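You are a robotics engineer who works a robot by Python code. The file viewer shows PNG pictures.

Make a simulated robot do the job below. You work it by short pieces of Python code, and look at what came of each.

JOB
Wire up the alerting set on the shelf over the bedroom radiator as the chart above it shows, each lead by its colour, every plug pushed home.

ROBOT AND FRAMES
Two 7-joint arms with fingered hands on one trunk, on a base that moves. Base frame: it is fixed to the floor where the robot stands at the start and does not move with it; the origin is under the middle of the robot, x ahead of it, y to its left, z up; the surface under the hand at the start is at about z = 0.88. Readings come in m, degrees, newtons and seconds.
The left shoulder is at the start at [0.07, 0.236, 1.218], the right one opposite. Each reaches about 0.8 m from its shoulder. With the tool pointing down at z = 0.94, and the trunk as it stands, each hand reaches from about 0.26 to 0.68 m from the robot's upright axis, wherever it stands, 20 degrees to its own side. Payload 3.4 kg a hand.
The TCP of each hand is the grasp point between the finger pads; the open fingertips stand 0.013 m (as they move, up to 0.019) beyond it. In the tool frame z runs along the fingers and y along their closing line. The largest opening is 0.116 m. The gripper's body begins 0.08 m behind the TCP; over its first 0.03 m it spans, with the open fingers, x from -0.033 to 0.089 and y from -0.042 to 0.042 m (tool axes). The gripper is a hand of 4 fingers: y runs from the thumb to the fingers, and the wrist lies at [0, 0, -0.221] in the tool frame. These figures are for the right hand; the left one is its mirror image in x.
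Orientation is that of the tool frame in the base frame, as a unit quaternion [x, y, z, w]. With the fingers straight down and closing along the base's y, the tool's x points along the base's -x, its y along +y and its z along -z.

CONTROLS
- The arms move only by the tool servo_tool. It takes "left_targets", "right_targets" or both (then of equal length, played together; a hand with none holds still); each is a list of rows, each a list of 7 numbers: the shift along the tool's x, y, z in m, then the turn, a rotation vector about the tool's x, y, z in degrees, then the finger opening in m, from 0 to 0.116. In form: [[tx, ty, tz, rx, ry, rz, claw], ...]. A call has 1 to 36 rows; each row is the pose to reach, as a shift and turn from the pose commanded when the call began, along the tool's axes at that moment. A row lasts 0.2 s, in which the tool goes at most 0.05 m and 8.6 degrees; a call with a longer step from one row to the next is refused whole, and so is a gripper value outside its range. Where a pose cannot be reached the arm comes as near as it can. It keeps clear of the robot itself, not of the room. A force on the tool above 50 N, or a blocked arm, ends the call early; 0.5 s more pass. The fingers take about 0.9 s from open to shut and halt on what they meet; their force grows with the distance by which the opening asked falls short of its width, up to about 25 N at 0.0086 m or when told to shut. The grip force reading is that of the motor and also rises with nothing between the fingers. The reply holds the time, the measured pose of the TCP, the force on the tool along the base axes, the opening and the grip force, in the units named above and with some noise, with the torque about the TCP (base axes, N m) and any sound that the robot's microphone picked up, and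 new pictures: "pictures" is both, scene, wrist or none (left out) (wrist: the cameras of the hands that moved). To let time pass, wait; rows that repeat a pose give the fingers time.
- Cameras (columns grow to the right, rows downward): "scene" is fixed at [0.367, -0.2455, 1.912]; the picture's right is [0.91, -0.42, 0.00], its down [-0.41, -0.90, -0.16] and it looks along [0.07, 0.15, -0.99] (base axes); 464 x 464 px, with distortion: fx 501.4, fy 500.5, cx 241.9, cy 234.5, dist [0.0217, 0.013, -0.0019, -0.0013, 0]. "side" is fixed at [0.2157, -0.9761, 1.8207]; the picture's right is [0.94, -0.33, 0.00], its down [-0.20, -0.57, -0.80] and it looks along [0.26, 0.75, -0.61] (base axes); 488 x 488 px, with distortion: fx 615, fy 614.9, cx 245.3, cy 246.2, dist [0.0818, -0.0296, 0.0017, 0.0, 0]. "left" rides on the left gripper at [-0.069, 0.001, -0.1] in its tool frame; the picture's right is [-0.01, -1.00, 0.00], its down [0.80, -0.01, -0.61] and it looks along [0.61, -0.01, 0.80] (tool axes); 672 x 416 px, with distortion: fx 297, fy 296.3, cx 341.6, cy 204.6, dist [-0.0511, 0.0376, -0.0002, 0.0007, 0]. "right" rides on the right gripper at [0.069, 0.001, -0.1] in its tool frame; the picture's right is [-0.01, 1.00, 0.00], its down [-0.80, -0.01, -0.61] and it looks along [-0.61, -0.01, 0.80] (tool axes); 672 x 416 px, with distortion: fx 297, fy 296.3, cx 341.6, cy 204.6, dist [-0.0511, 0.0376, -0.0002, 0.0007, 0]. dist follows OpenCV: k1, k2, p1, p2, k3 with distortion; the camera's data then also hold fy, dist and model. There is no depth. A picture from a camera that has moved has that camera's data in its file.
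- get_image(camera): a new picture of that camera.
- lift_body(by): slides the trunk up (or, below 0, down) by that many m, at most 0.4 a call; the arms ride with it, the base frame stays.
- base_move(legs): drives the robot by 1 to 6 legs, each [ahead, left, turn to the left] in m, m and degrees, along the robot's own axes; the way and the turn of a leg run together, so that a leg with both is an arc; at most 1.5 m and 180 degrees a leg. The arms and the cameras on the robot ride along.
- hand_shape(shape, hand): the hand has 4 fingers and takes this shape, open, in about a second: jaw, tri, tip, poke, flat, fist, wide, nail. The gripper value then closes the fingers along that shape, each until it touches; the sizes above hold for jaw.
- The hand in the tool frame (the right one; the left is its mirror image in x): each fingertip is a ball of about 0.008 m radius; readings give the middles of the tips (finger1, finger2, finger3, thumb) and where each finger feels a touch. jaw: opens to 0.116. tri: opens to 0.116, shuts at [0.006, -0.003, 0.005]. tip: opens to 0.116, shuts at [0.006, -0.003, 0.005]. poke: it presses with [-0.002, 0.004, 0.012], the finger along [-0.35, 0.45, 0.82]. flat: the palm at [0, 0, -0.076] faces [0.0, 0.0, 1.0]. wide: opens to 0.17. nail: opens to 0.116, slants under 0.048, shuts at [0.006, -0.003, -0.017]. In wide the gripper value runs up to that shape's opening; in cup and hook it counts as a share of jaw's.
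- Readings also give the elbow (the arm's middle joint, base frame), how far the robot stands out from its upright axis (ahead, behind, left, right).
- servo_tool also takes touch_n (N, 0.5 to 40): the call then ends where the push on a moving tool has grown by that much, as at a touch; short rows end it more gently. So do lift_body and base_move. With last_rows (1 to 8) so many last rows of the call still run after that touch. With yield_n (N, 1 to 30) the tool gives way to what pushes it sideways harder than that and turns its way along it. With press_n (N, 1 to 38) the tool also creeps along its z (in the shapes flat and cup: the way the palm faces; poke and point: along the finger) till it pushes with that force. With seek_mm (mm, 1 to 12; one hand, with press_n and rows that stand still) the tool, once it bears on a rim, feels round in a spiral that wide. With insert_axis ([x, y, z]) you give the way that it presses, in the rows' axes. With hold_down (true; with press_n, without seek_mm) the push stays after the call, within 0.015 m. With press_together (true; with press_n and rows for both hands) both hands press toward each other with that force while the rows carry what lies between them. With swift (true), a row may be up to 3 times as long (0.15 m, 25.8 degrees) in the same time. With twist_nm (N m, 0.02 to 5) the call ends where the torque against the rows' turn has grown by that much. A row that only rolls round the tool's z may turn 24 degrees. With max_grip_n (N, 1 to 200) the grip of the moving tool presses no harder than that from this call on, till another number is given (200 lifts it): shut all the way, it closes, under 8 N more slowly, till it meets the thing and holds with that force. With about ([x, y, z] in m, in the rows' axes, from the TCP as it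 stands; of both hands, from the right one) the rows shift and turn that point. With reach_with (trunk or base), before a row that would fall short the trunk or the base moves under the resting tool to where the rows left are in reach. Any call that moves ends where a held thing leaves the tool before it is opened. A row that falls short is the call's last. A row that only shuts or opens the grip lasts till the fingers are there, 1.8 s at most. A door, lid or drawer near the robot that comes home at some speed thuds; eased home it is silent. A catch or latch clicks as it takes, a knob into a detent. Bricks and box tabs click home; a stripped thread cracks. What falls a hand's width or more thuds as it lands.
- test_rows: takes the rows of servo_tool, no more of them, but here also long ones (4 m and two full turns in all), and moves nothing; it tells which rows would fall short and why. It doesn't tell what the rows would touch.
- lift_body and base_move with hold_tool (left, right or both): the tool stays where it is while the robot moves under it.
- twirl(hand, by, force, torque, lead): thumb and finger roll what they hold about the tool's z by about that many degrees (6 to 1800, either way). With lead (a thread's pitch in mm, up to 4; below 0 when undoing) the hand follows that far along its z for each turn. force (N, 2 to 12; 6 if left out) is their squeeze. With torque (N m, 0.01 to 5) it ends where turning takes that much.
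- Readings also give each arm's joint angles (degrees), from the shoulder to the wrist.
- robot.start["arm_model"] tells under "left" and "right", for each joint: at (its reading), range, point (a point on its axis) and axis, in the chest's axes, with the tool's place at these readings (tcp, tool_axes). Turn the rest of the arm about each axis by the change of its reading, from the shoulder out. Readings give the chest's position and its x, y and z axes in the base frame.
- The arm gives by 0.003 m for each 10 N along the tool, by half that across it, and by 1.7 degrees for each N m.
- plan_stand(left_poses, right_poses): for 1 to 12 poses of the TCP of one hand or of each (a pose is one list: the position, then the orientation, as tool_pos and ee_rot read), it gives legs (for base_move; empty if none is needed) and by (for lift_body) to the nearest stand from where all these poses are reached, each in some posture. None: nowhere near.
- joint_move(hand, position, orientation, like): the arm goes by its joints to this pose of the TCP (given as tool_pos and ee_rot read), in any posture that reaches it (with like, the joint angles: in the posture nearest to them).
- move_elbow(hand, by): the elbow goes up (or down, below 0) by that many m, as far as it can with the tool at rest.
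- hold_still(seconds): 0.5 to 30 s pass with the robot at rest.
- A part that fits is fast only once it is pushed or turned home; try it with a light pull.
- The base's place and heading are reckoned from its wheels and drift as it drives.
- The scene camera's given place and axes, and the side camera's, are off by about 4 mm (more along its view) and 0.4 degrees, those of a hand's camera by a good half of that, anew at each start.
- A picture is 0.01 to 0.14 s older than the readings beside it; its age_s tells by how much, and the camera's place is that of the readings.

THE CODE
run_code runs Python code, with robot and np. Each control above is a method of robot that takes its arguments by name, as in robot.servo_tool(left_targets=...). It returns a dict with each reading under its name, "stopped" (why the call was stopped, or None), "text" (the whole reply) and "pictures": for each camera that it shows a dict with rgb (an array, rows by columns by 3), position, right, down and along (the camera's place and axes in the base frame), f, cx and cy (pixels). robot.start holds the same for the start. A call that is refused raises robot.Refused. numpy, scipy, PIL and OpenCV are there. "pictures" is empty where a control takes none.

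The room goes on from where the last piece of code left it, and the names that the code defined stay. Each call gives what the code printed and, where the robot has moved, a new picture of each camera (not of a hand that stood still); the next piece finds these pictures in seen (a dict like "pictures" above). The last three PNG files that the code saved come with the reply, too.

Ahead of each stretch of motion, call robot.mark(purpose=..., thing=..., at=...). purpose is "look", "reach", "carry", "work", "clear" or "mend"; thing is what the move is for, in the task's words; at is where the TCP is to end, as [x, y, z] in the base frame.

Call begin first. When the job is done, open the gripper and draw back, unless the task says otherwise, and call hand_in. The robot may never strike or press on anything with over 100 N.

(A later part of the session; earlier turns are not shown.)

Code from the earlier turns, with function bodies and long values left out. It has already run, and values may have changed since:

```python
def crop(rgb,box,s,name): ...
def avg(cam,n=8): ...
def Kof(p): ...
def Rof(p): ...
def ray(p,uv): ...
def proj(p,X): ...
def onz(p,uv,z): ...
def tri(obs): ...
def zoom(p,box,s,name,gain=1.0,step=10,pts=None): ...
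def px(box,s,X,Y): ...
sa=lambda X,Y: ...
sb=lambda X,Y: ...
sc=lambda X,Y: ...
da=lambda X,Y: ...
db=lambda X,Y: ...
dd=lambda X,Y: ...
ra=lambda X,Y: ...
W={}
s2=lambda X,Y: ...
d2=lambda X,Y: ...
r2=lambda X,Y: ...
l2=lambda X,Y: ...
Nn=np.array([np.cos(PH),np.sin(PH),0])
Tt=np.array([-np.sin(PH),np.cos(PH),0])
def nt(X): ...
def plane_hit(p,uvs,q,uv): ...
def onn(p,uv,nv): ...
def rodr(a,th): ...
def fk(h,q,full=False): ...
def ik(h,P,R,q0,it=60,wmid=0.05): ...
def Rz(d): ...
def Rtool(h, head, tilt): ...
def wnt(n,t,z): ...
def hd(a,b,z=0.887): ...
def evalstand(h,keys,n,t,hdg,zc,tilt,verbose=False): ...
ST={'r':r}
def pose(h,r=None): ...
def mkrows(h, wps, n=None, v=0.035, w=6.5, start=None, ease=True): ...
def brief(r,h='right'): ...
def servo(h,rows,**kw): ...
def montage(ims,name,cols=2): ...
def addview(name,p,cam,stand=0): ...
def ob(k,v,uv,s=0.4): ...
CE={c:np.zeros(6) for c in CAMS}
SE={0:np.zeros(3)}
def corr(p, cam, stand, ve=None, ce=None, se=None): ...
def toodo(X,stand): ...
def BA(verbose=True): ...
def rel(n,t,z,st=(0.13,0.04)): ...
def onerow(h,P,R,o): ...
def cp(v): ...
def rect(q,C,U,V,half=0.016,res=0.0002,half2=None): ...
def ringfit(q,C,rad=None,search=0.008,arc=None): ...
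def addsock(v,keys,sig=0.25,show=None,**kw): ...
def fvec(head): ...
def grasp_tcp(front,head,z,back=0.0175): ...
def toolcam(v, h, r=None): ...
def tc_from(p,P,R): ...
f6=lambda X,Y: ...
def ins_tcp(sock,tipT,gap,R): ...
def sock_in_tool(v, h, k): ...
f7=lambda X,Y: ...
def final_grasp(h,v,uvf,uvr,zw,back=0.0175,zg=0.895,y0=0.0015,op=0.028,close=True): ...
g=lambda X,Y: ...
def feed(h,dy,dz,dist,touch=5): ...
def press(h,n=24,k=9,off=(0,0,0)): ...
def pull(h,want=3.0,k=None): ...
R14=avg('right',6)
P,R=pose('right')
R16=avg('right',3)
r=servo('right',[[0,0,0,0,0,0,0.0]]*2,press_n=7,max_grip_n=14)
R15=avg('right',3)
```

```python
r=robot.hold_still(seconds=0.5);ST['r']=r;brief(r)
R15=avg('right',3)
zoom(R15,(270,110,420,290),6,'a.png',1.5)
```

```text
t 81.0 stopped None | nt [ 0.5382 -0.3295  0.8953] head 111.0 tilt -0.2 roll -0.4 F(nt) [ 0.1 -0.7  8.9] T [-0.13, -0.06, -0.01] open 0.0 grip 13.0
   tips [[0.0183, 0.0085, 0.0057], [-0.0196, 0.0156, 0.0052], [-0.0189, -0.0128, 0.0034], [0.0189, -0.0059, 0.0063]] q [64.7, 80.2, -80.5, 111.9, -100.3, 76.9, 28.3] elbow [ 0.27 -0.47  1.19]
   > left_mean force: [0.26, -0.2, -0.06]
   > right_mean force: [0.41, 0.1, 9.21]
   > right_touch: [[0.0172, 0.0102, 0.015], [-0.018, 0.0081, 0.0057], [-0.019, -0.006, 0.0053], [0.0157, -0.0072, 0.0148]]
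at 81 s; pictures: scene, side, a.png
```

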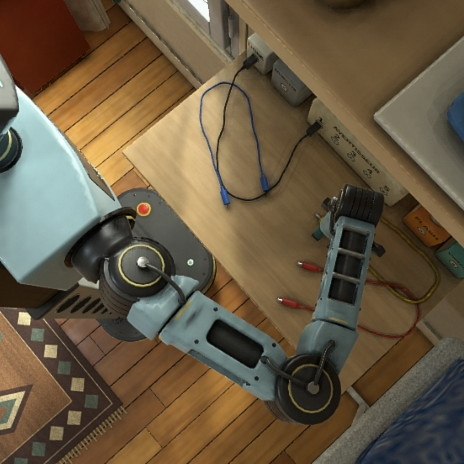

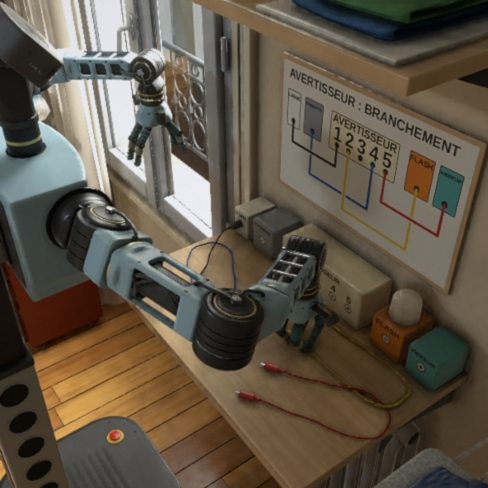

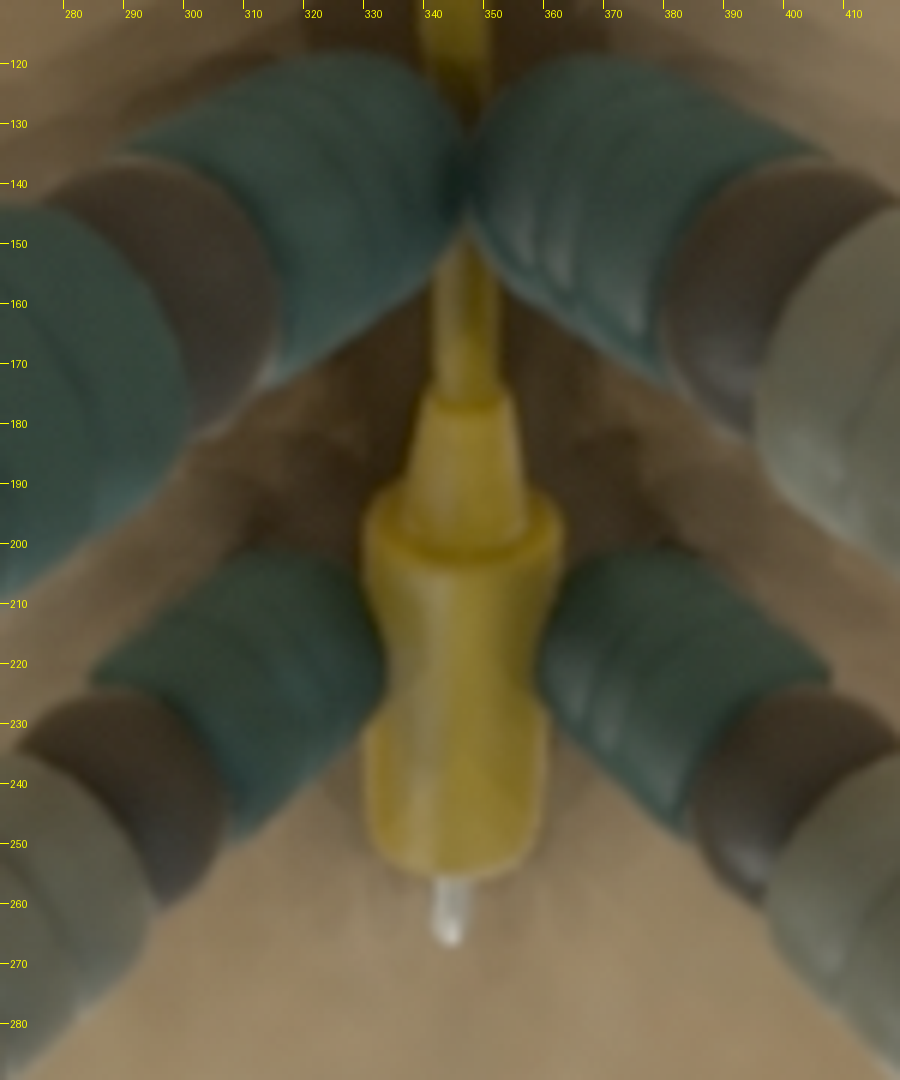

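```python
RI=Rtool('right',16.8,0);T=ins_tcp('2',[-0.051,0.0,0.0085],0.010,RI)
robot.mark(purpose="carry",thing="yellow lead's plug to socket 2",at=[float(a) for a in T])
r=servo('right',[[0,0,-z,0,0,0,0.0] for z in [0.004,0.010,0.017]])
R16=avg('right',6);addview('R16',R16,'right',1)
montage([zoom(R15,(290,160,400,290),6,None,1.5),zoom(R16,(290,160,400,290),6,None,1.5)],'a.png')
```

```text
t 82.3 stopped None | nt [ 0.5389 -0.3314  0.9082] head 111.0 tilt 0.0 roll -0.3 F(nt) [0.  0.  0.6] T [0.0, 0.01, 0.01] open 0.0 grip 14.2
   tips [[0.0187, 0.0079, 0.0042], [-0.0188, 0.0126, 0.0055], [-0.019, -0.0107, 0.004], [0.0192, -0.0062, 0.0056]] q [65.6, 81.1, -79.3, 112.9, -98.9, 78.8, 28.1] elbow [ 0.27 -0.47  1.19]
   > right_touch: [-, [-0.0186, 0.0083, 0.0057], [-0.0191, -0.0048, 0.005], -]
   > right joints allow a turn about the tool's z of: [140.0, -200.0]
at 82 s; pictures: scene, right, side, a.png
```

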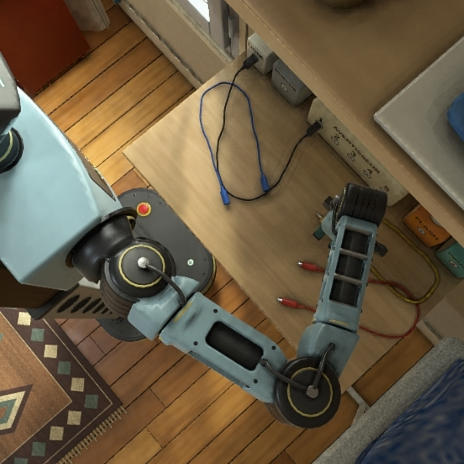

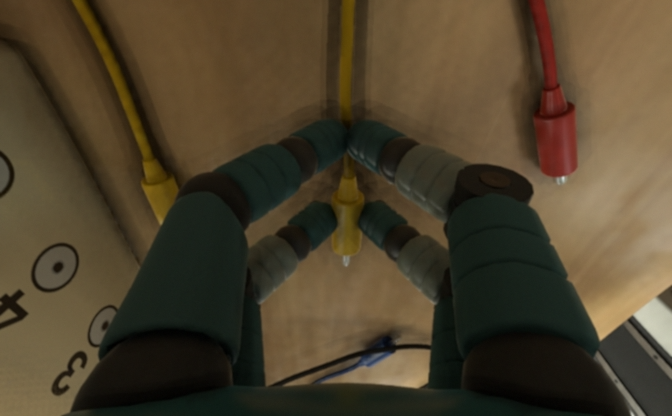

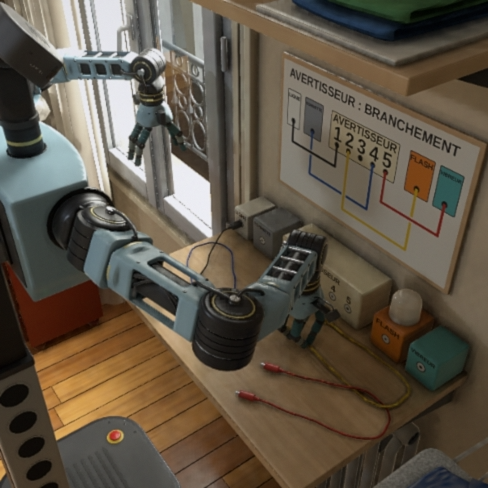

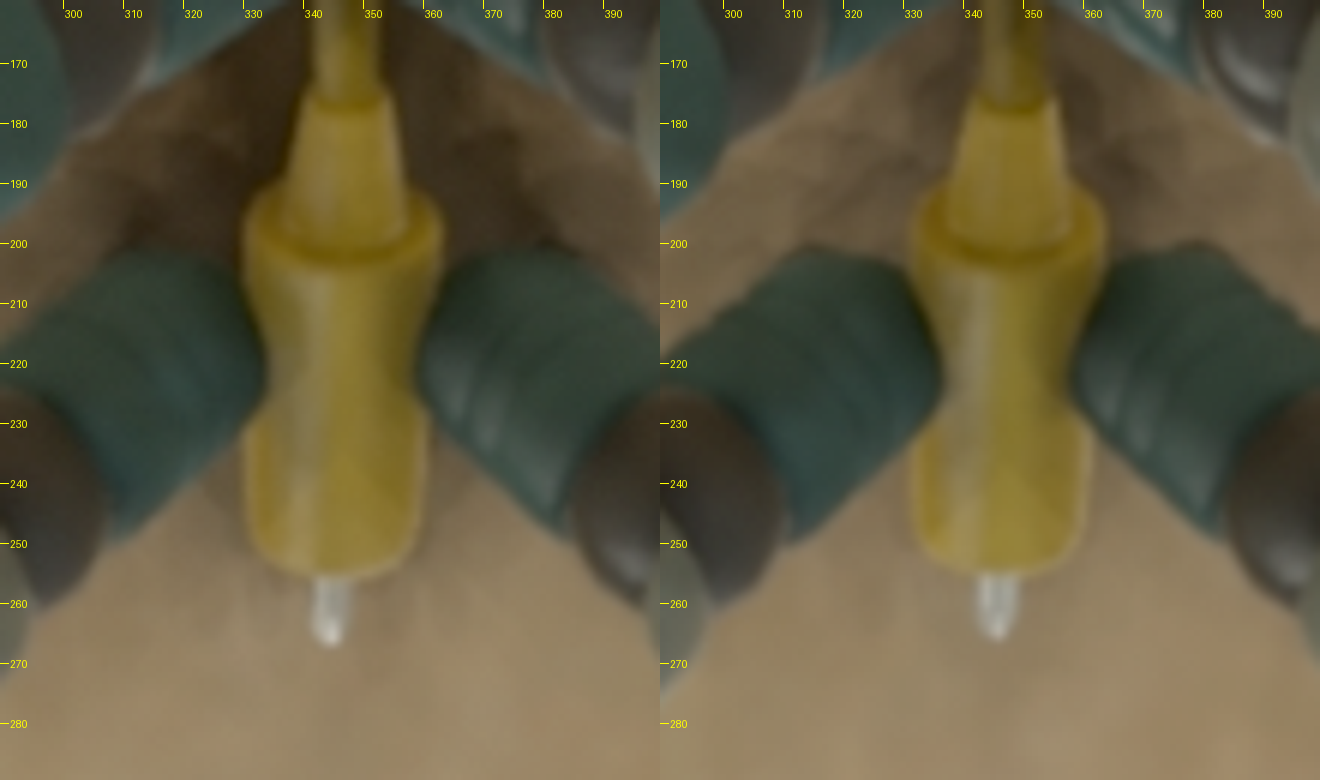

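```python
qt=toolcam('R16','right');print(onz(qt,(345.8,265.7),0.0065),onz(qt,(346.0,254.8),0.0005),onz(qt,(347.2,203.5),0.0005))
RI=Rtool('right',17.6,0);T=ins_tcp('2',[-0.052,0.0003,0.0085],0.010,RI);P,R=pose('right')
rows=mkrows('right',[(wnt(0.543,-0.285,0.932),Rtool('right',88,0),0.0),(T-0.03*Nn-0.018*Tt+[0,0,0.003],Rtool('right',36,0),0.0),(T,RI,0.0)],v=0.024,w=6.5)
r=servo('right',rows)
R17=avg('right',6);addview('R17',R17,'right',1)
montage([zoom(R16,(290,160,400,310),6,None,1.5),zoom(R17,(290,160,400,310),6,None,1.5)],'a.png')
```

```text
[-0.0524  0.0022  0.0065] [-0.0377  0.0022  0.0005] [-0.007   0.0026  0.0005]
t 86.4 stopped None | nt [ 0.5994 -0.1927  0.9297] head 17.6 tilt -0.1 roll 0.4 F(nt) [-0.4  0.3  0.3] T [-0.03, -0.02, 0.03] open 0.0 grip 13.9
   tips [[0.0187, 0.0079, 0.0042], [-0.0188, 0.0126, 0.0055], [-0.019, -0.0103, 0.0031], [0.0192, -0.0062, 0.0056]] q [68.2, 54.0, -74.9, 104.6, -102.7, 90.2, 138.1] elbow [ 0.38 -0.4   1.16]
   > right_touch: [-, [-0.0185, 0.0075, 0.0062], [-0.0191, -0.0052, 0.0063], -]
   > right joints allow a turn about the tool's z of: [30.0, -310.0]
at 86 s; pictures: scene, right, side, a.png
```

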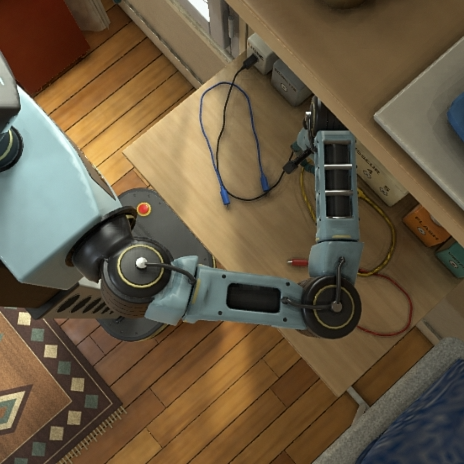

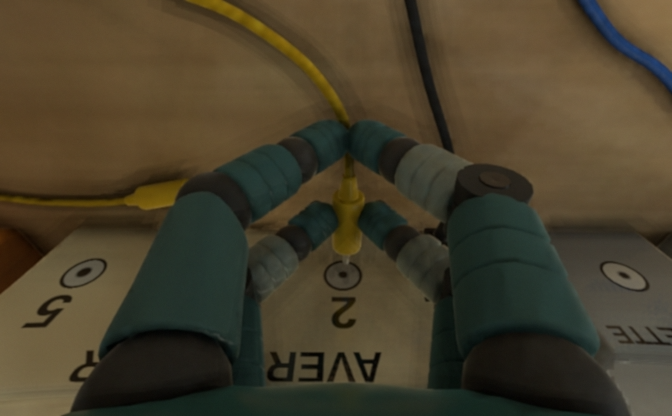

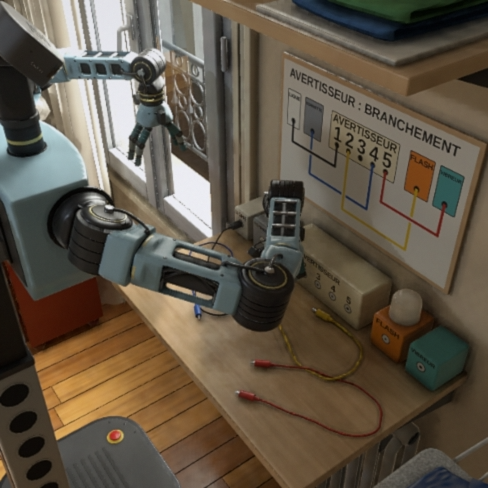

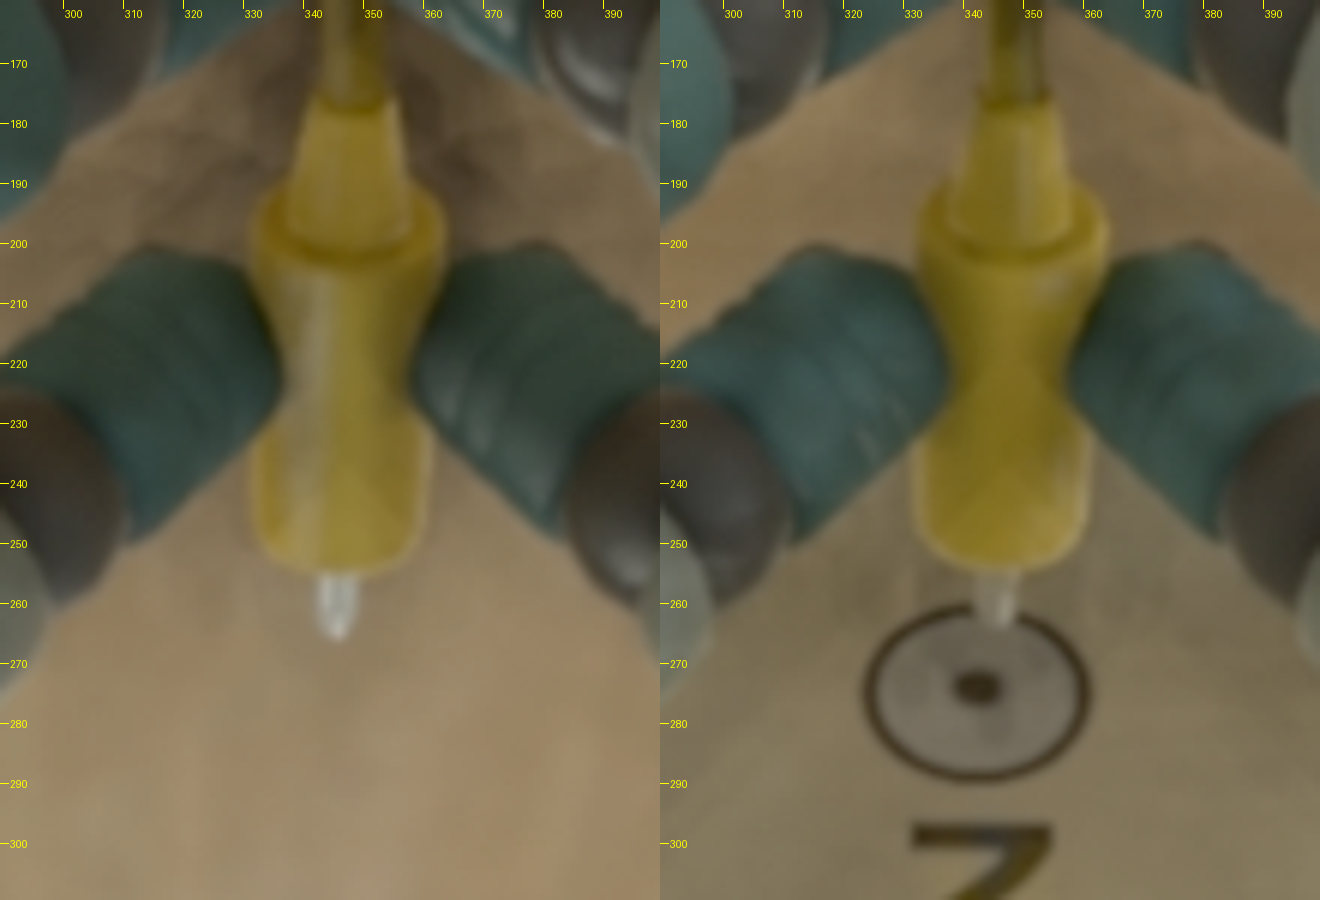

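```python
robot.mark(purpose="work",thing="yellow lead's plug into socket 2",at=[float(a) for a in ins_tcp('2',[-0.0375,0.0003,0.0085],0,RI)])
r=feed('right',-0.0016,0.0,0.023,touch=4)
print('depth',nt(r['right_tool_pos'])[0]+0.052-0.6608)
R18=avg('right',4)
montage([zoom(R17,(290,160,400,310),6,None,1.5),zoom(R18,(290,160,400,310),6,None,1.5)],'a.png')
```

```text
t 88.7 stopped stopped in row 8 (right hand): the force on the tool changed by as much as was asked; the commanded pose now lies on the row's line, as far along as the tool got | nt [ 0.6176 -0.1946  0.9309] head 17.8 tilt -0.2 roll 0.1 F(nt) [ 3.1 -0.5 -0.5] T [-0.03, 0.05, 0.01] open 0.0 grip 14.3
   tips [[0.0187, 0.0079, 0.0042], [-0.0188, 0.0126, 0.0055], [-0.019, -0.0103, 0.0031], [0.0192, -0.0062, 0.0056]] q [69.0, 51.4, -74.8, 99.7, -102.9, 90.6, 135.6] elbow [ 0.39 -0.4   1.15]
   > right_touch: [-, [-0.0178, 0.0081, 0.0052], [-0.0192, -0.005, 0.0058], -]
   > right joints allow a turn about the tool's z of: [40.0, -310.0]
   > stopped in row 8 (right hand): the force on the tool changed by as much as was asked; the commanded pose now lies on the row's line, as far along as the tool got
depth 0.008809926635846566
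at 89 s; pictures: scene, right, side, a.png
```

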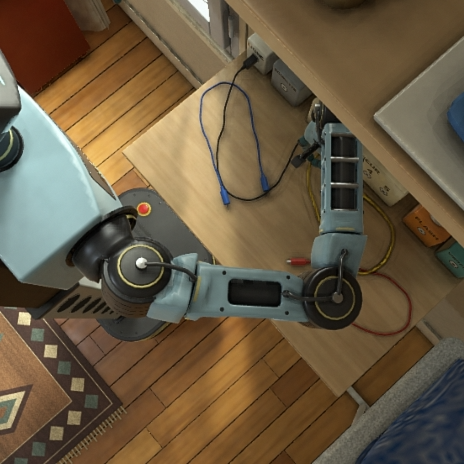

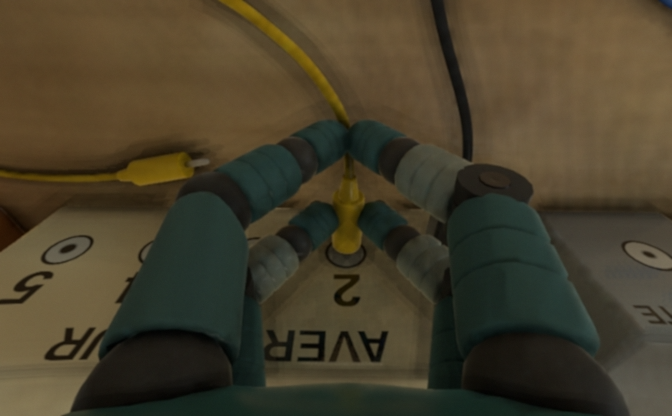

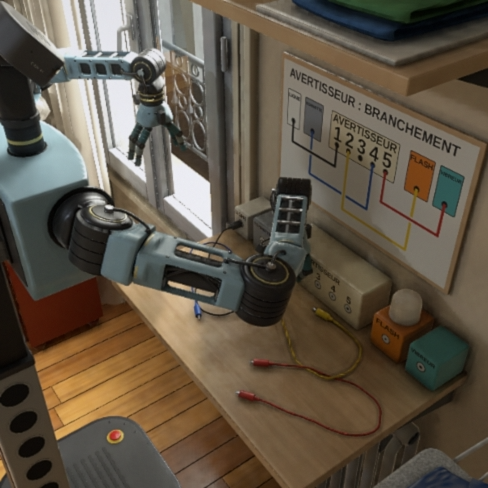

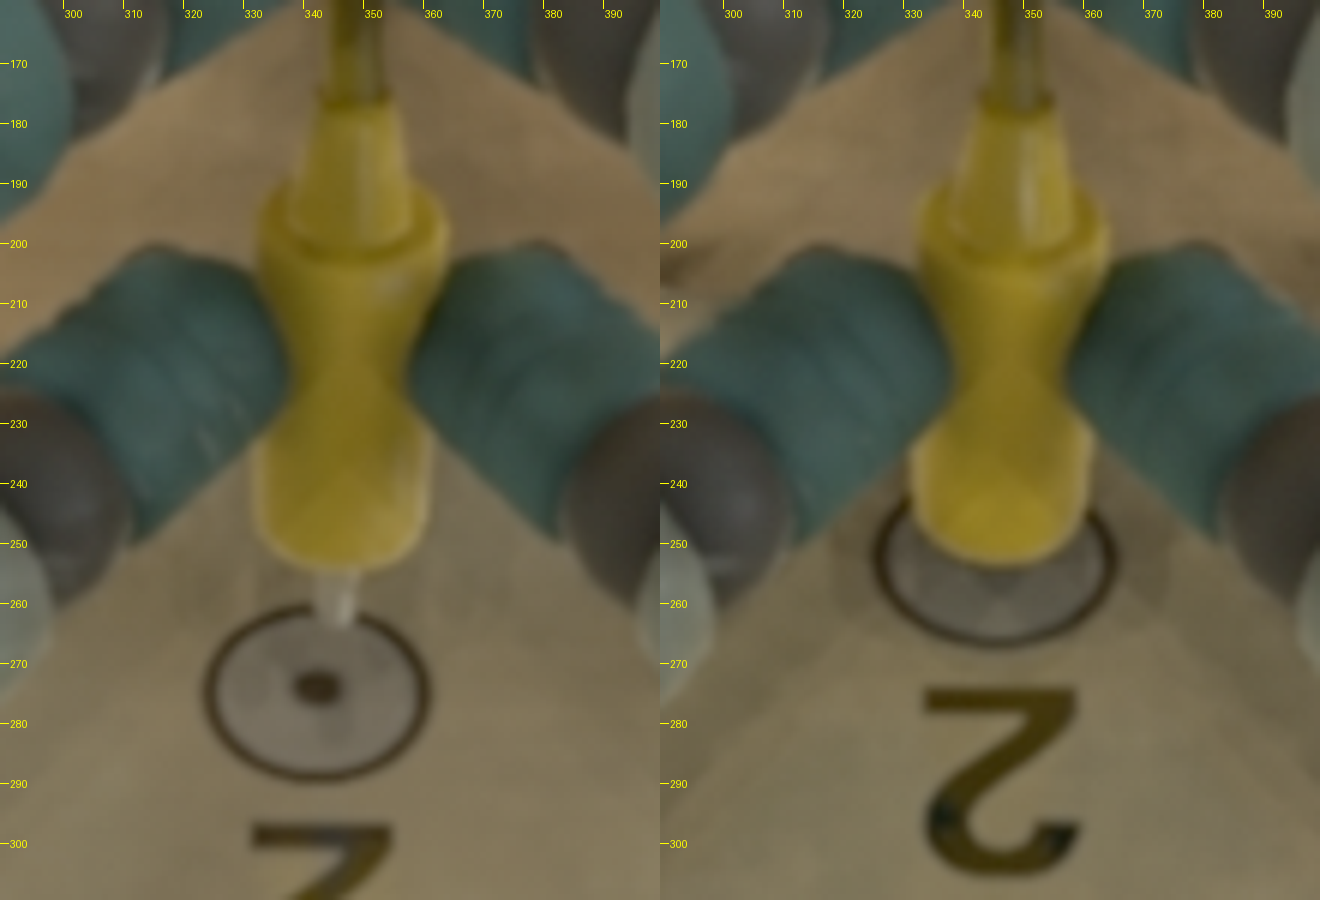

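```python
def press(h,n=24,k=9,off=(0,0,0),grip=None):
    P,R=pose(h);a=R.T@Nn;kw={} if grip is None else dict(max_grip_n=grip)
    return servo(h,[[*off,0,0,0,0.0]]*k,press_n=n,insert_axis=[float(x) for x in a],**kw)
r=press('right',20,9,(0,0,0.0005),grip=22)
R19=avg('right',4)
montage([zoom(R18,(290,160,400,310),6,None,1.5),zoom(R19,(290,160,400,310),6,None,1.5)],'a.png')
```

```text
t 90.9 stopped None | nt [ 0.6251 -0.1941  0.9289] head 17.8 tilt -0.8 roll 0.2 F(nt) [-16.1   0.4  -0.6] T [-0.01, 0.08, 0.06] open 0.0 grip 21.8
   tips [[0.0199, 0.0062, 0.0054], [-0.0187, 0.0116, 0.0049], [-0.019, -0.0103, 0.0031], [0.0192, -0.0062, 0.0056]] q [69.5, 49.0, -74.9, 95.3, -102.8, 91.0, 133.5] elbow [ 0.39 -0.39  1.16]
   > left_mean force: [0.22, 0.02, 0.27]
   > right_mean force: [-10.11, -3.42, -0.1]
   > right_touch: [-, [-0.0183, 0.0084, 0.0062], [-0.0194, -0.0051, 0.0058], -]
   > right joints allow a turn about the tool's z of: [40.0, -300.0]
   > heard: snap
at 91 s; pictures: scene, right, side, a.png
```

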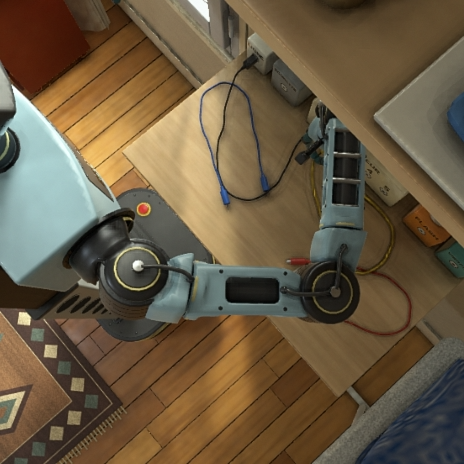

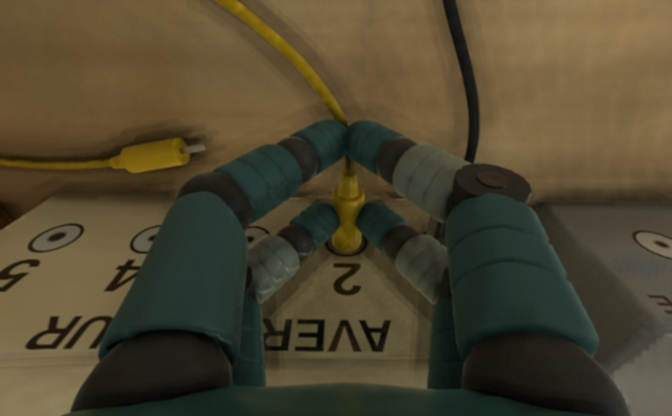

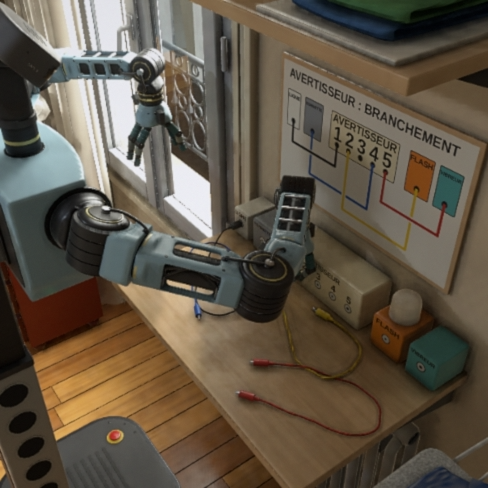

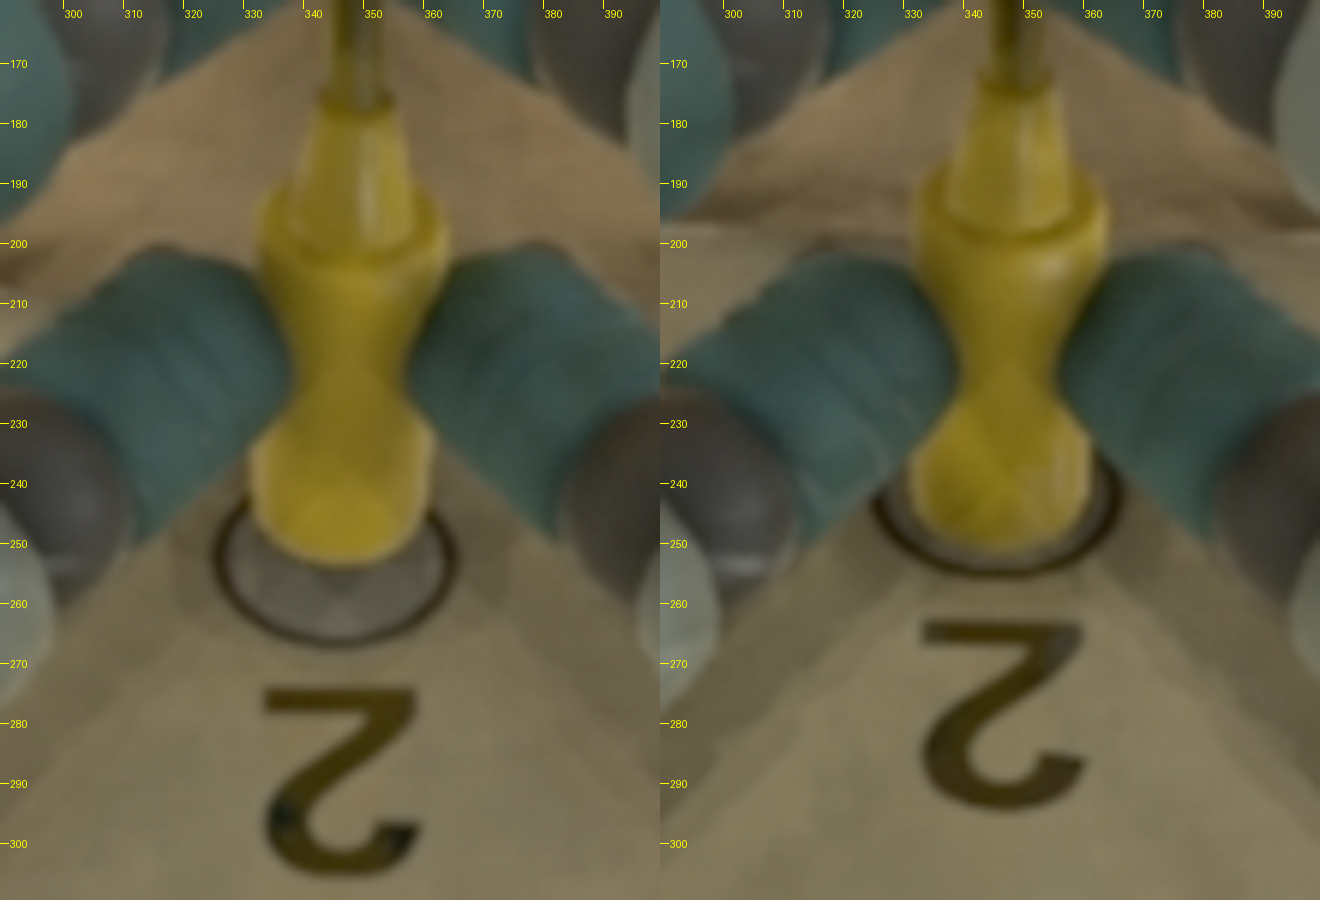

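```python
KN=2150.
r=pull('right',2.5)
R20=avg('right',6);S2=avg('scene',6);D2=avg('side',6);addview('R20',R20,'right',1)
montage([zoom(R20,(290,160,400,310),6,None,1.5),zoom(R20,(80,100,240,260),5,None,1.5)],'a.png')
zoom(D2,(220,280,420,450),6,'b.png',1.4)
```

```text
back 0.008642459971445707
t 92.5 stopped None | nt [ 0.6242 -0.1938  0.928 ] head 17.8 tilt -0.1 roll 0.1 F(nt) [ 3.1  0.9 -0.4] T [0.01, -0.02, -0.01] open 0.0 grip 5.5
   tips [[0.0199, 0.0062, 0.0054], [-0.0187, 0.0128, 0.0046], [-0.019, -0.0103, 0.0031], [0.0179, -0.006, 0.0061]] q [69.2, 50.4, -74.7, 97.8, -103.1, 90.6, 134.6] elbow [ 0.39 -0.39  1.15]
   > left_mean force: [-0.02, -0.12, -0.21]
   > right_mean force: [2.37, 1.38, -0.79]
   > right_touch: [-, [-0.0185, 0.0081, 0.0077], [-0.0191, -0.0049, 0.0062], -]
   > right joints allow a turn about the tool's z of: [40.0, -300.0]
at 92 s; pictures: scene, side, a.png, b.png
```

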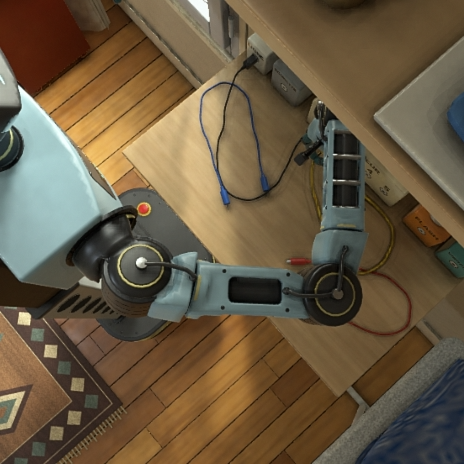

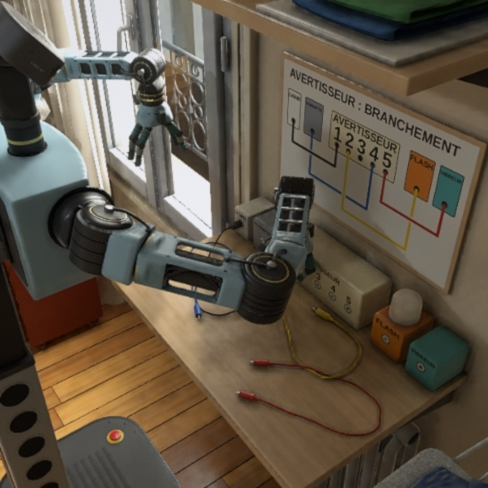

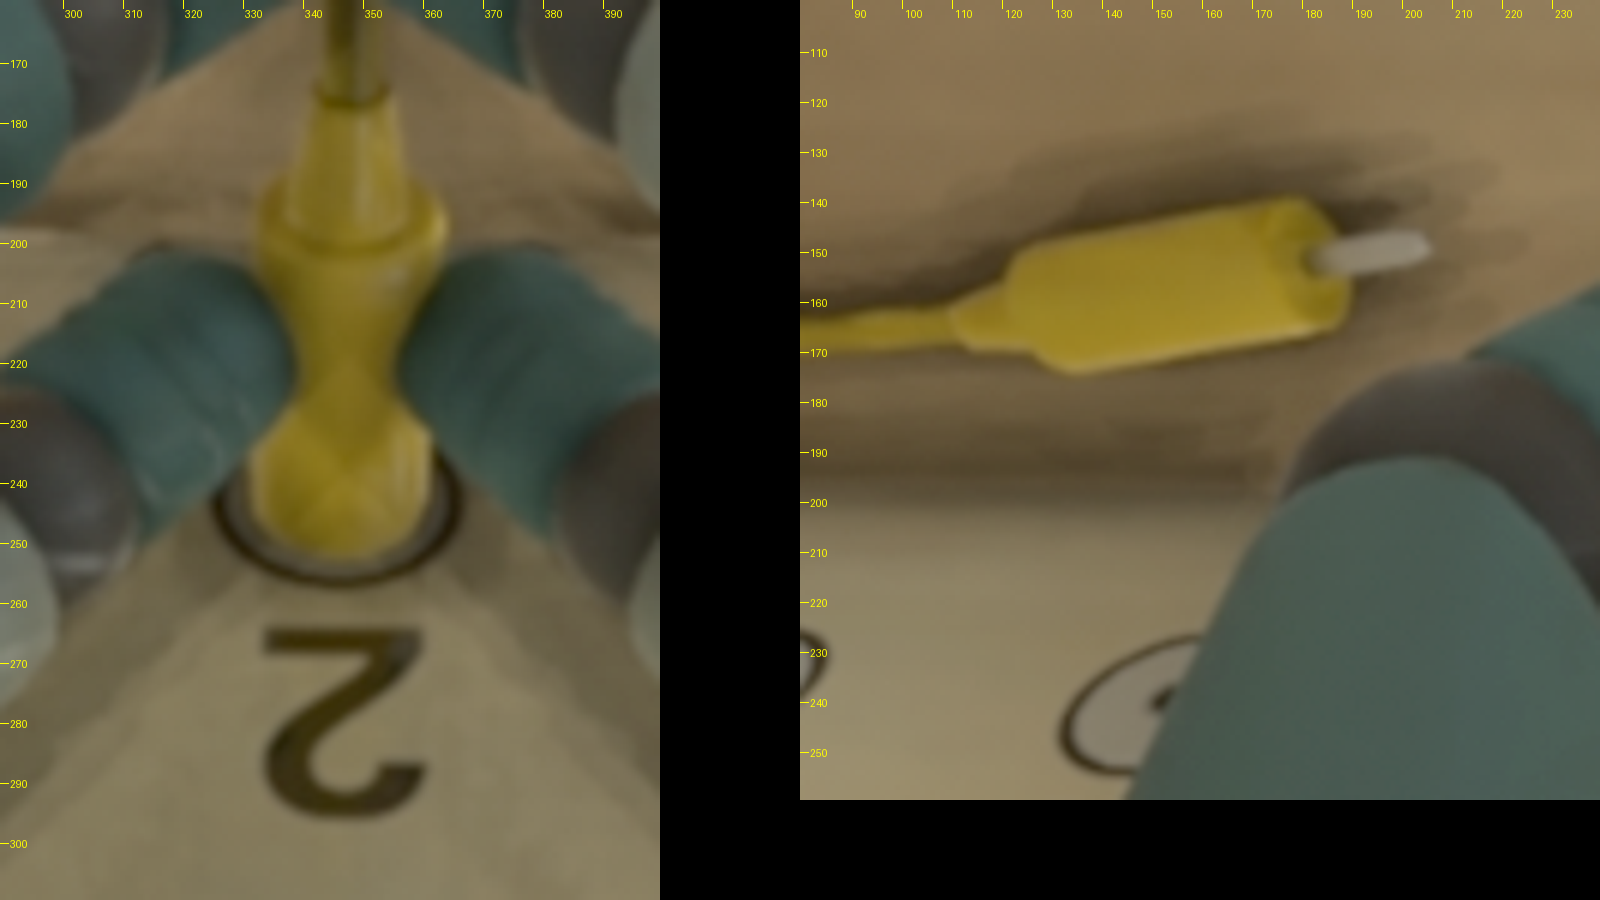

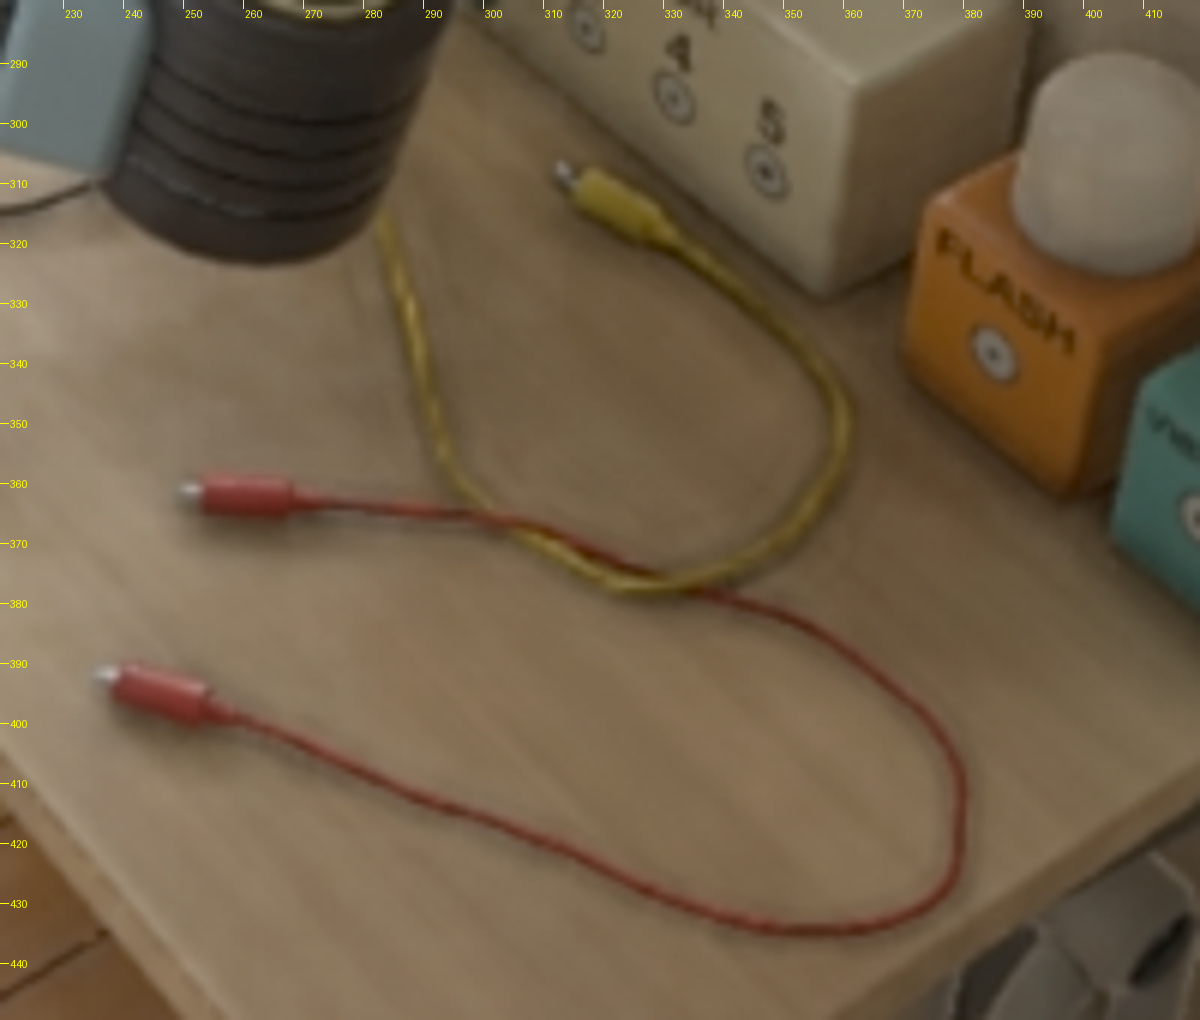

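```python
addsock('R17',['2','5','SON'],search=0.004);addsock('R13',['4'],search=0.004);addsock('R16',['4'],search=0.004) if False else None
addsock('R12',['LIGNE'],search=0.003,arc=np.linspace(-30,210,36))
BA(False);print(CE['right'],SE)
for k in ['1','2','4','5','FLASH','VIB','LIGNE','SON']: print(k,nt(toodo(W[k],1)))
q=corr(R20,'right',0)
F=onz(q,(180.9,151.5),0.887);B=onz(q,(128.3,161.3),0.887);Tp=onz(q,(205,149),0.887);Rl=onz(q,(111,165),0.887)
print('odo',nt(F),nt(B),nt(Tp),nt(Rl),np.linalg.norm(F-B),np.degrees(np.arctan2(*(F-B)[[1,0]]))-16.8)
print('hub foot',nt(onz(q,(130,199),0.88)))
```

```text
R17 2 [342.34 274.53] [1.43 1.03 9.69] -0.265
R17 5 [ 83.95 272.11] [2.41 0.98 9.67] -0.272
R17 SON [622.92 275.16] [1.34 1.15 9.88] -0.241
R13 4 [ 66.1  250.43] [-1.75  1.65  9.73] -0.342
R12 LIGNE [345.44 271.27] [1.29 0.65 9.75] -0.275
[-0.0009  0.0011  0.0046 -0.0017 -0.0002 -0.0033] {0: array([0., 0., 0.]), 1: array([-0.0002, -0.0019,  0.0019])}
1 [ 0.661  -0.1441  0.9221]
2 [ 0.6615 -0.1917  0.9216]
4 [ 0.6619 -0.2874  0.9204]
5 [ 0.6616 -0.3354  0.9211]
FLASH [ 0.6606 -0.4446  0.9214]
VIB [ 0.6606 -0.5343  0.9216]
LIGNE [0.6615 0.0544 0.9223]
SON [ 0.6614 -0.0354  0.9221]
odo [ 0.6307 -0.2793  0.887 ] [ 0.6368 -0.3099  0.887 ] [ 0.6292 -0.266   0.887 ] [ 0.6392 -0.3204  0.887 ] 0.03127234400903878 101.19109732981157
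hub foot [ 0.6674 -0.3261  0.88  ]
at 92 s; pictures: none, as the robot has not moved
```

```python
P,R=pose('right')
robot.mark(purpose="clear",thing="yellow lead's plug in socket 2",at=[float(a) for a in P-0.01*Nn+[0,0,0.025]])
r=servo('right',[[0,0,0,0,0,0,0.026]])
RK=Rtool('right',16.8,3);G=wnt(0.6285,-0.305,0.896)
robot.mark(purpose="reach",thing="yellow lead's other plug, to draw it clear of the hub",at=[float(a) for a in G])
P,R=pose('right')
rows=mkrows('right',[(P-0.008*Nn+[0,0,0.024],R,0.026),(wnt(0.616,-0.27,0.948),RK,0.014),(G-0.001*Nn+[0,0,0.018],RK,0.012)],v=0.025)
r=servo('right',rows)
R21=avg('right',6);addview('R21',R21,'right',1)
q=corr(R21,'right',0);P,R=pose('right')
zoom(R21,(230,90,470,290),5,'a.png',1.5,10,pts=proj(q,[F,B]))
```

```text
t 93.4 stopped None | nt [ 0.6236 -0.1941  0.9276] head 17.8 tilt -0.2 roll 0.0 F(nt) [ 0.3 -0.4  0.1] T [0.0, 0.03, 0.0] open 0.0275 grip 0.0
   tips [[0.0193, 0.0207, 0.0038], [-0.0184, 0.0205, 0.0042], [-0.0186, -0.0213, 0.0051], [0.018, -0.0214, 0.0038]] q [69.1, 50.2, -74.7, 97.5, -103.0, 90.6, 134.6] elbow [ 0.39 -0.39  1.15]
   > left_mean force: [0.12, 0.01, -0.24]
   > right_mean force: [1.37, 0.9, -0.03]
   > right joints allow a turn about the tool's z of: [40.0, -300.0]
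t 95.6 stopped None | nt [ 0.6278 -0.305   0.9163] head 16.6 tilt 3.0 roll 0.0 F(nt) [ 0.2  0.6 -0.2] T [-0.02, 0.0, -0.02] open 0.0118 grip 0.1
   tips [[0.0185, 0.0118, 0.0047], [-0.02, 0.0116, 0.0033], [-0.0185, -0.0132, 0.0037], [0.0174, -0.0128, 0.0041]] q [65.1, 63.9, -72.4, 95.3, -102.7, 83.5, 120.6] elbow [ 0.34 -0.43  1.17]
   > right joints allow a turn about the tool's z of: [50.0, -290.0]
at 96 s; pictures: scene, right, side, a.png
```

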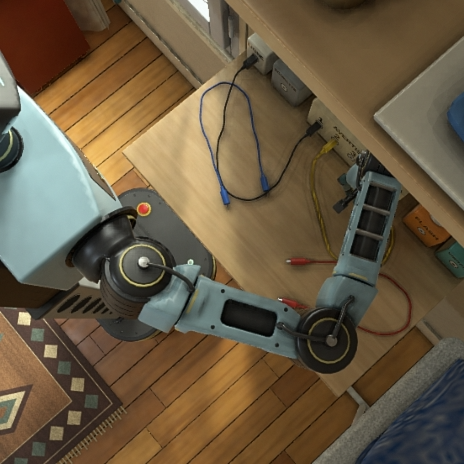

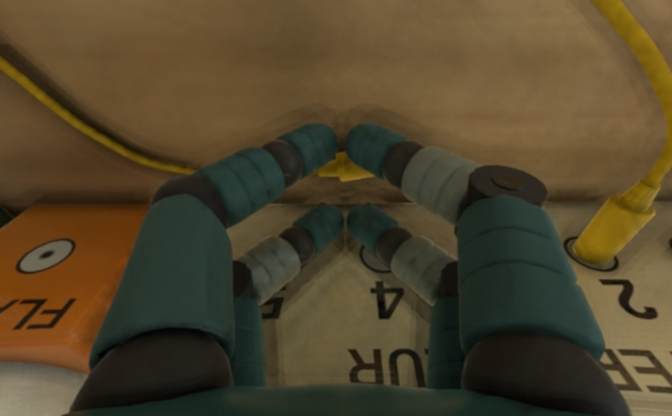

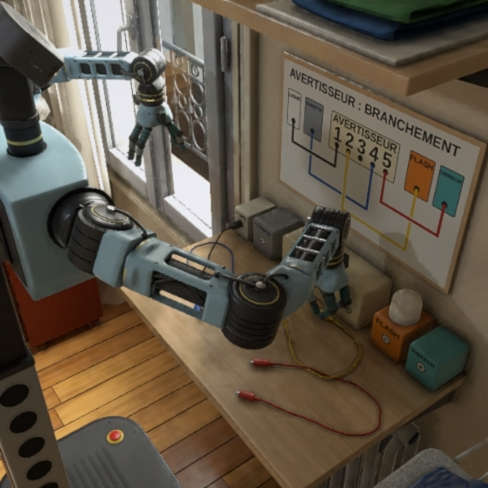

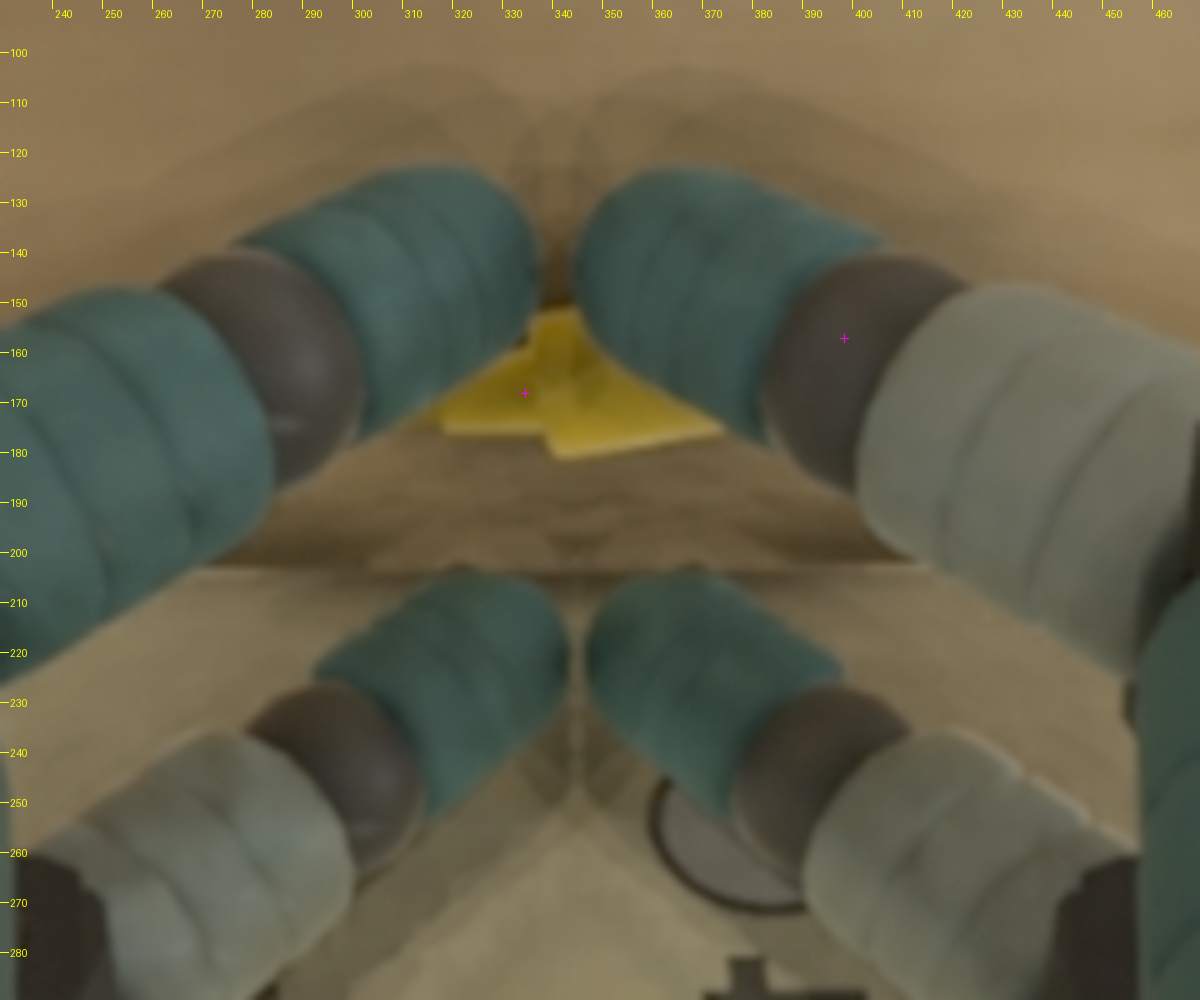

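```python
P,R=pose('right');G=wnt(0.6292,-0.299,0.8945);d=R.T@(G-P);dz=R.T@np.array([0,0,-1.]);tot=P[2]-G[2];lat=d-dz*tot
rows=[[*map(float,lat*min(1,(i+1)/2)+dz*z),0,0,0,0.012] for i,z in enumerate(np.r_[np.linspace(0.004,tot-0.004,4),tot-0.002,tot,tot+0.0015])]
rows.append([*map(float,lat+dz*(tot+0.0007)),0,0,0,0.012])
r=servo('right',rows,touch_n=3,last_rows=1)
R22=avg('right',3);zoom(R22,(230,90,470,290),5,'a.png',1.5,10)
```

```text
t 97.8 stopped stopped in row 8 (right hand): the force on the tool changed by as much as was asked; the commanded pose now lies on the row's line, as far along as the tool got | nt [ 0.6289 -0.2987  0.8951] head 16.5 tilt 2.9 roll -0.1 F(nt) [ 0.6  0.1 -0.2] T [0.0, 0.0, -0.02] open 0.0118 grip 0.1
   tips [[0.0184, 0.0146, 0.0056], [-0.0189, 0.0135, 0.0049], [-0.0189, -0.0149, 0.0047], [0.0176, -0.0133, 0.0057]] q [63.2, 62.5, -73.3, 94.3, -104.3, 81.1, 121.3] elbow [ 0.34 -0.43  1.16]
   > right joints allow a turn about the tool's z of: [50.0, -290.0]
   > stopped in row 8 (right hand): the force on the tool changed by as much as was asked; the commanded pose now lies on the row's line, as far along as the tool got
at 98 s; pictures: scene, right, side, a.png
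```

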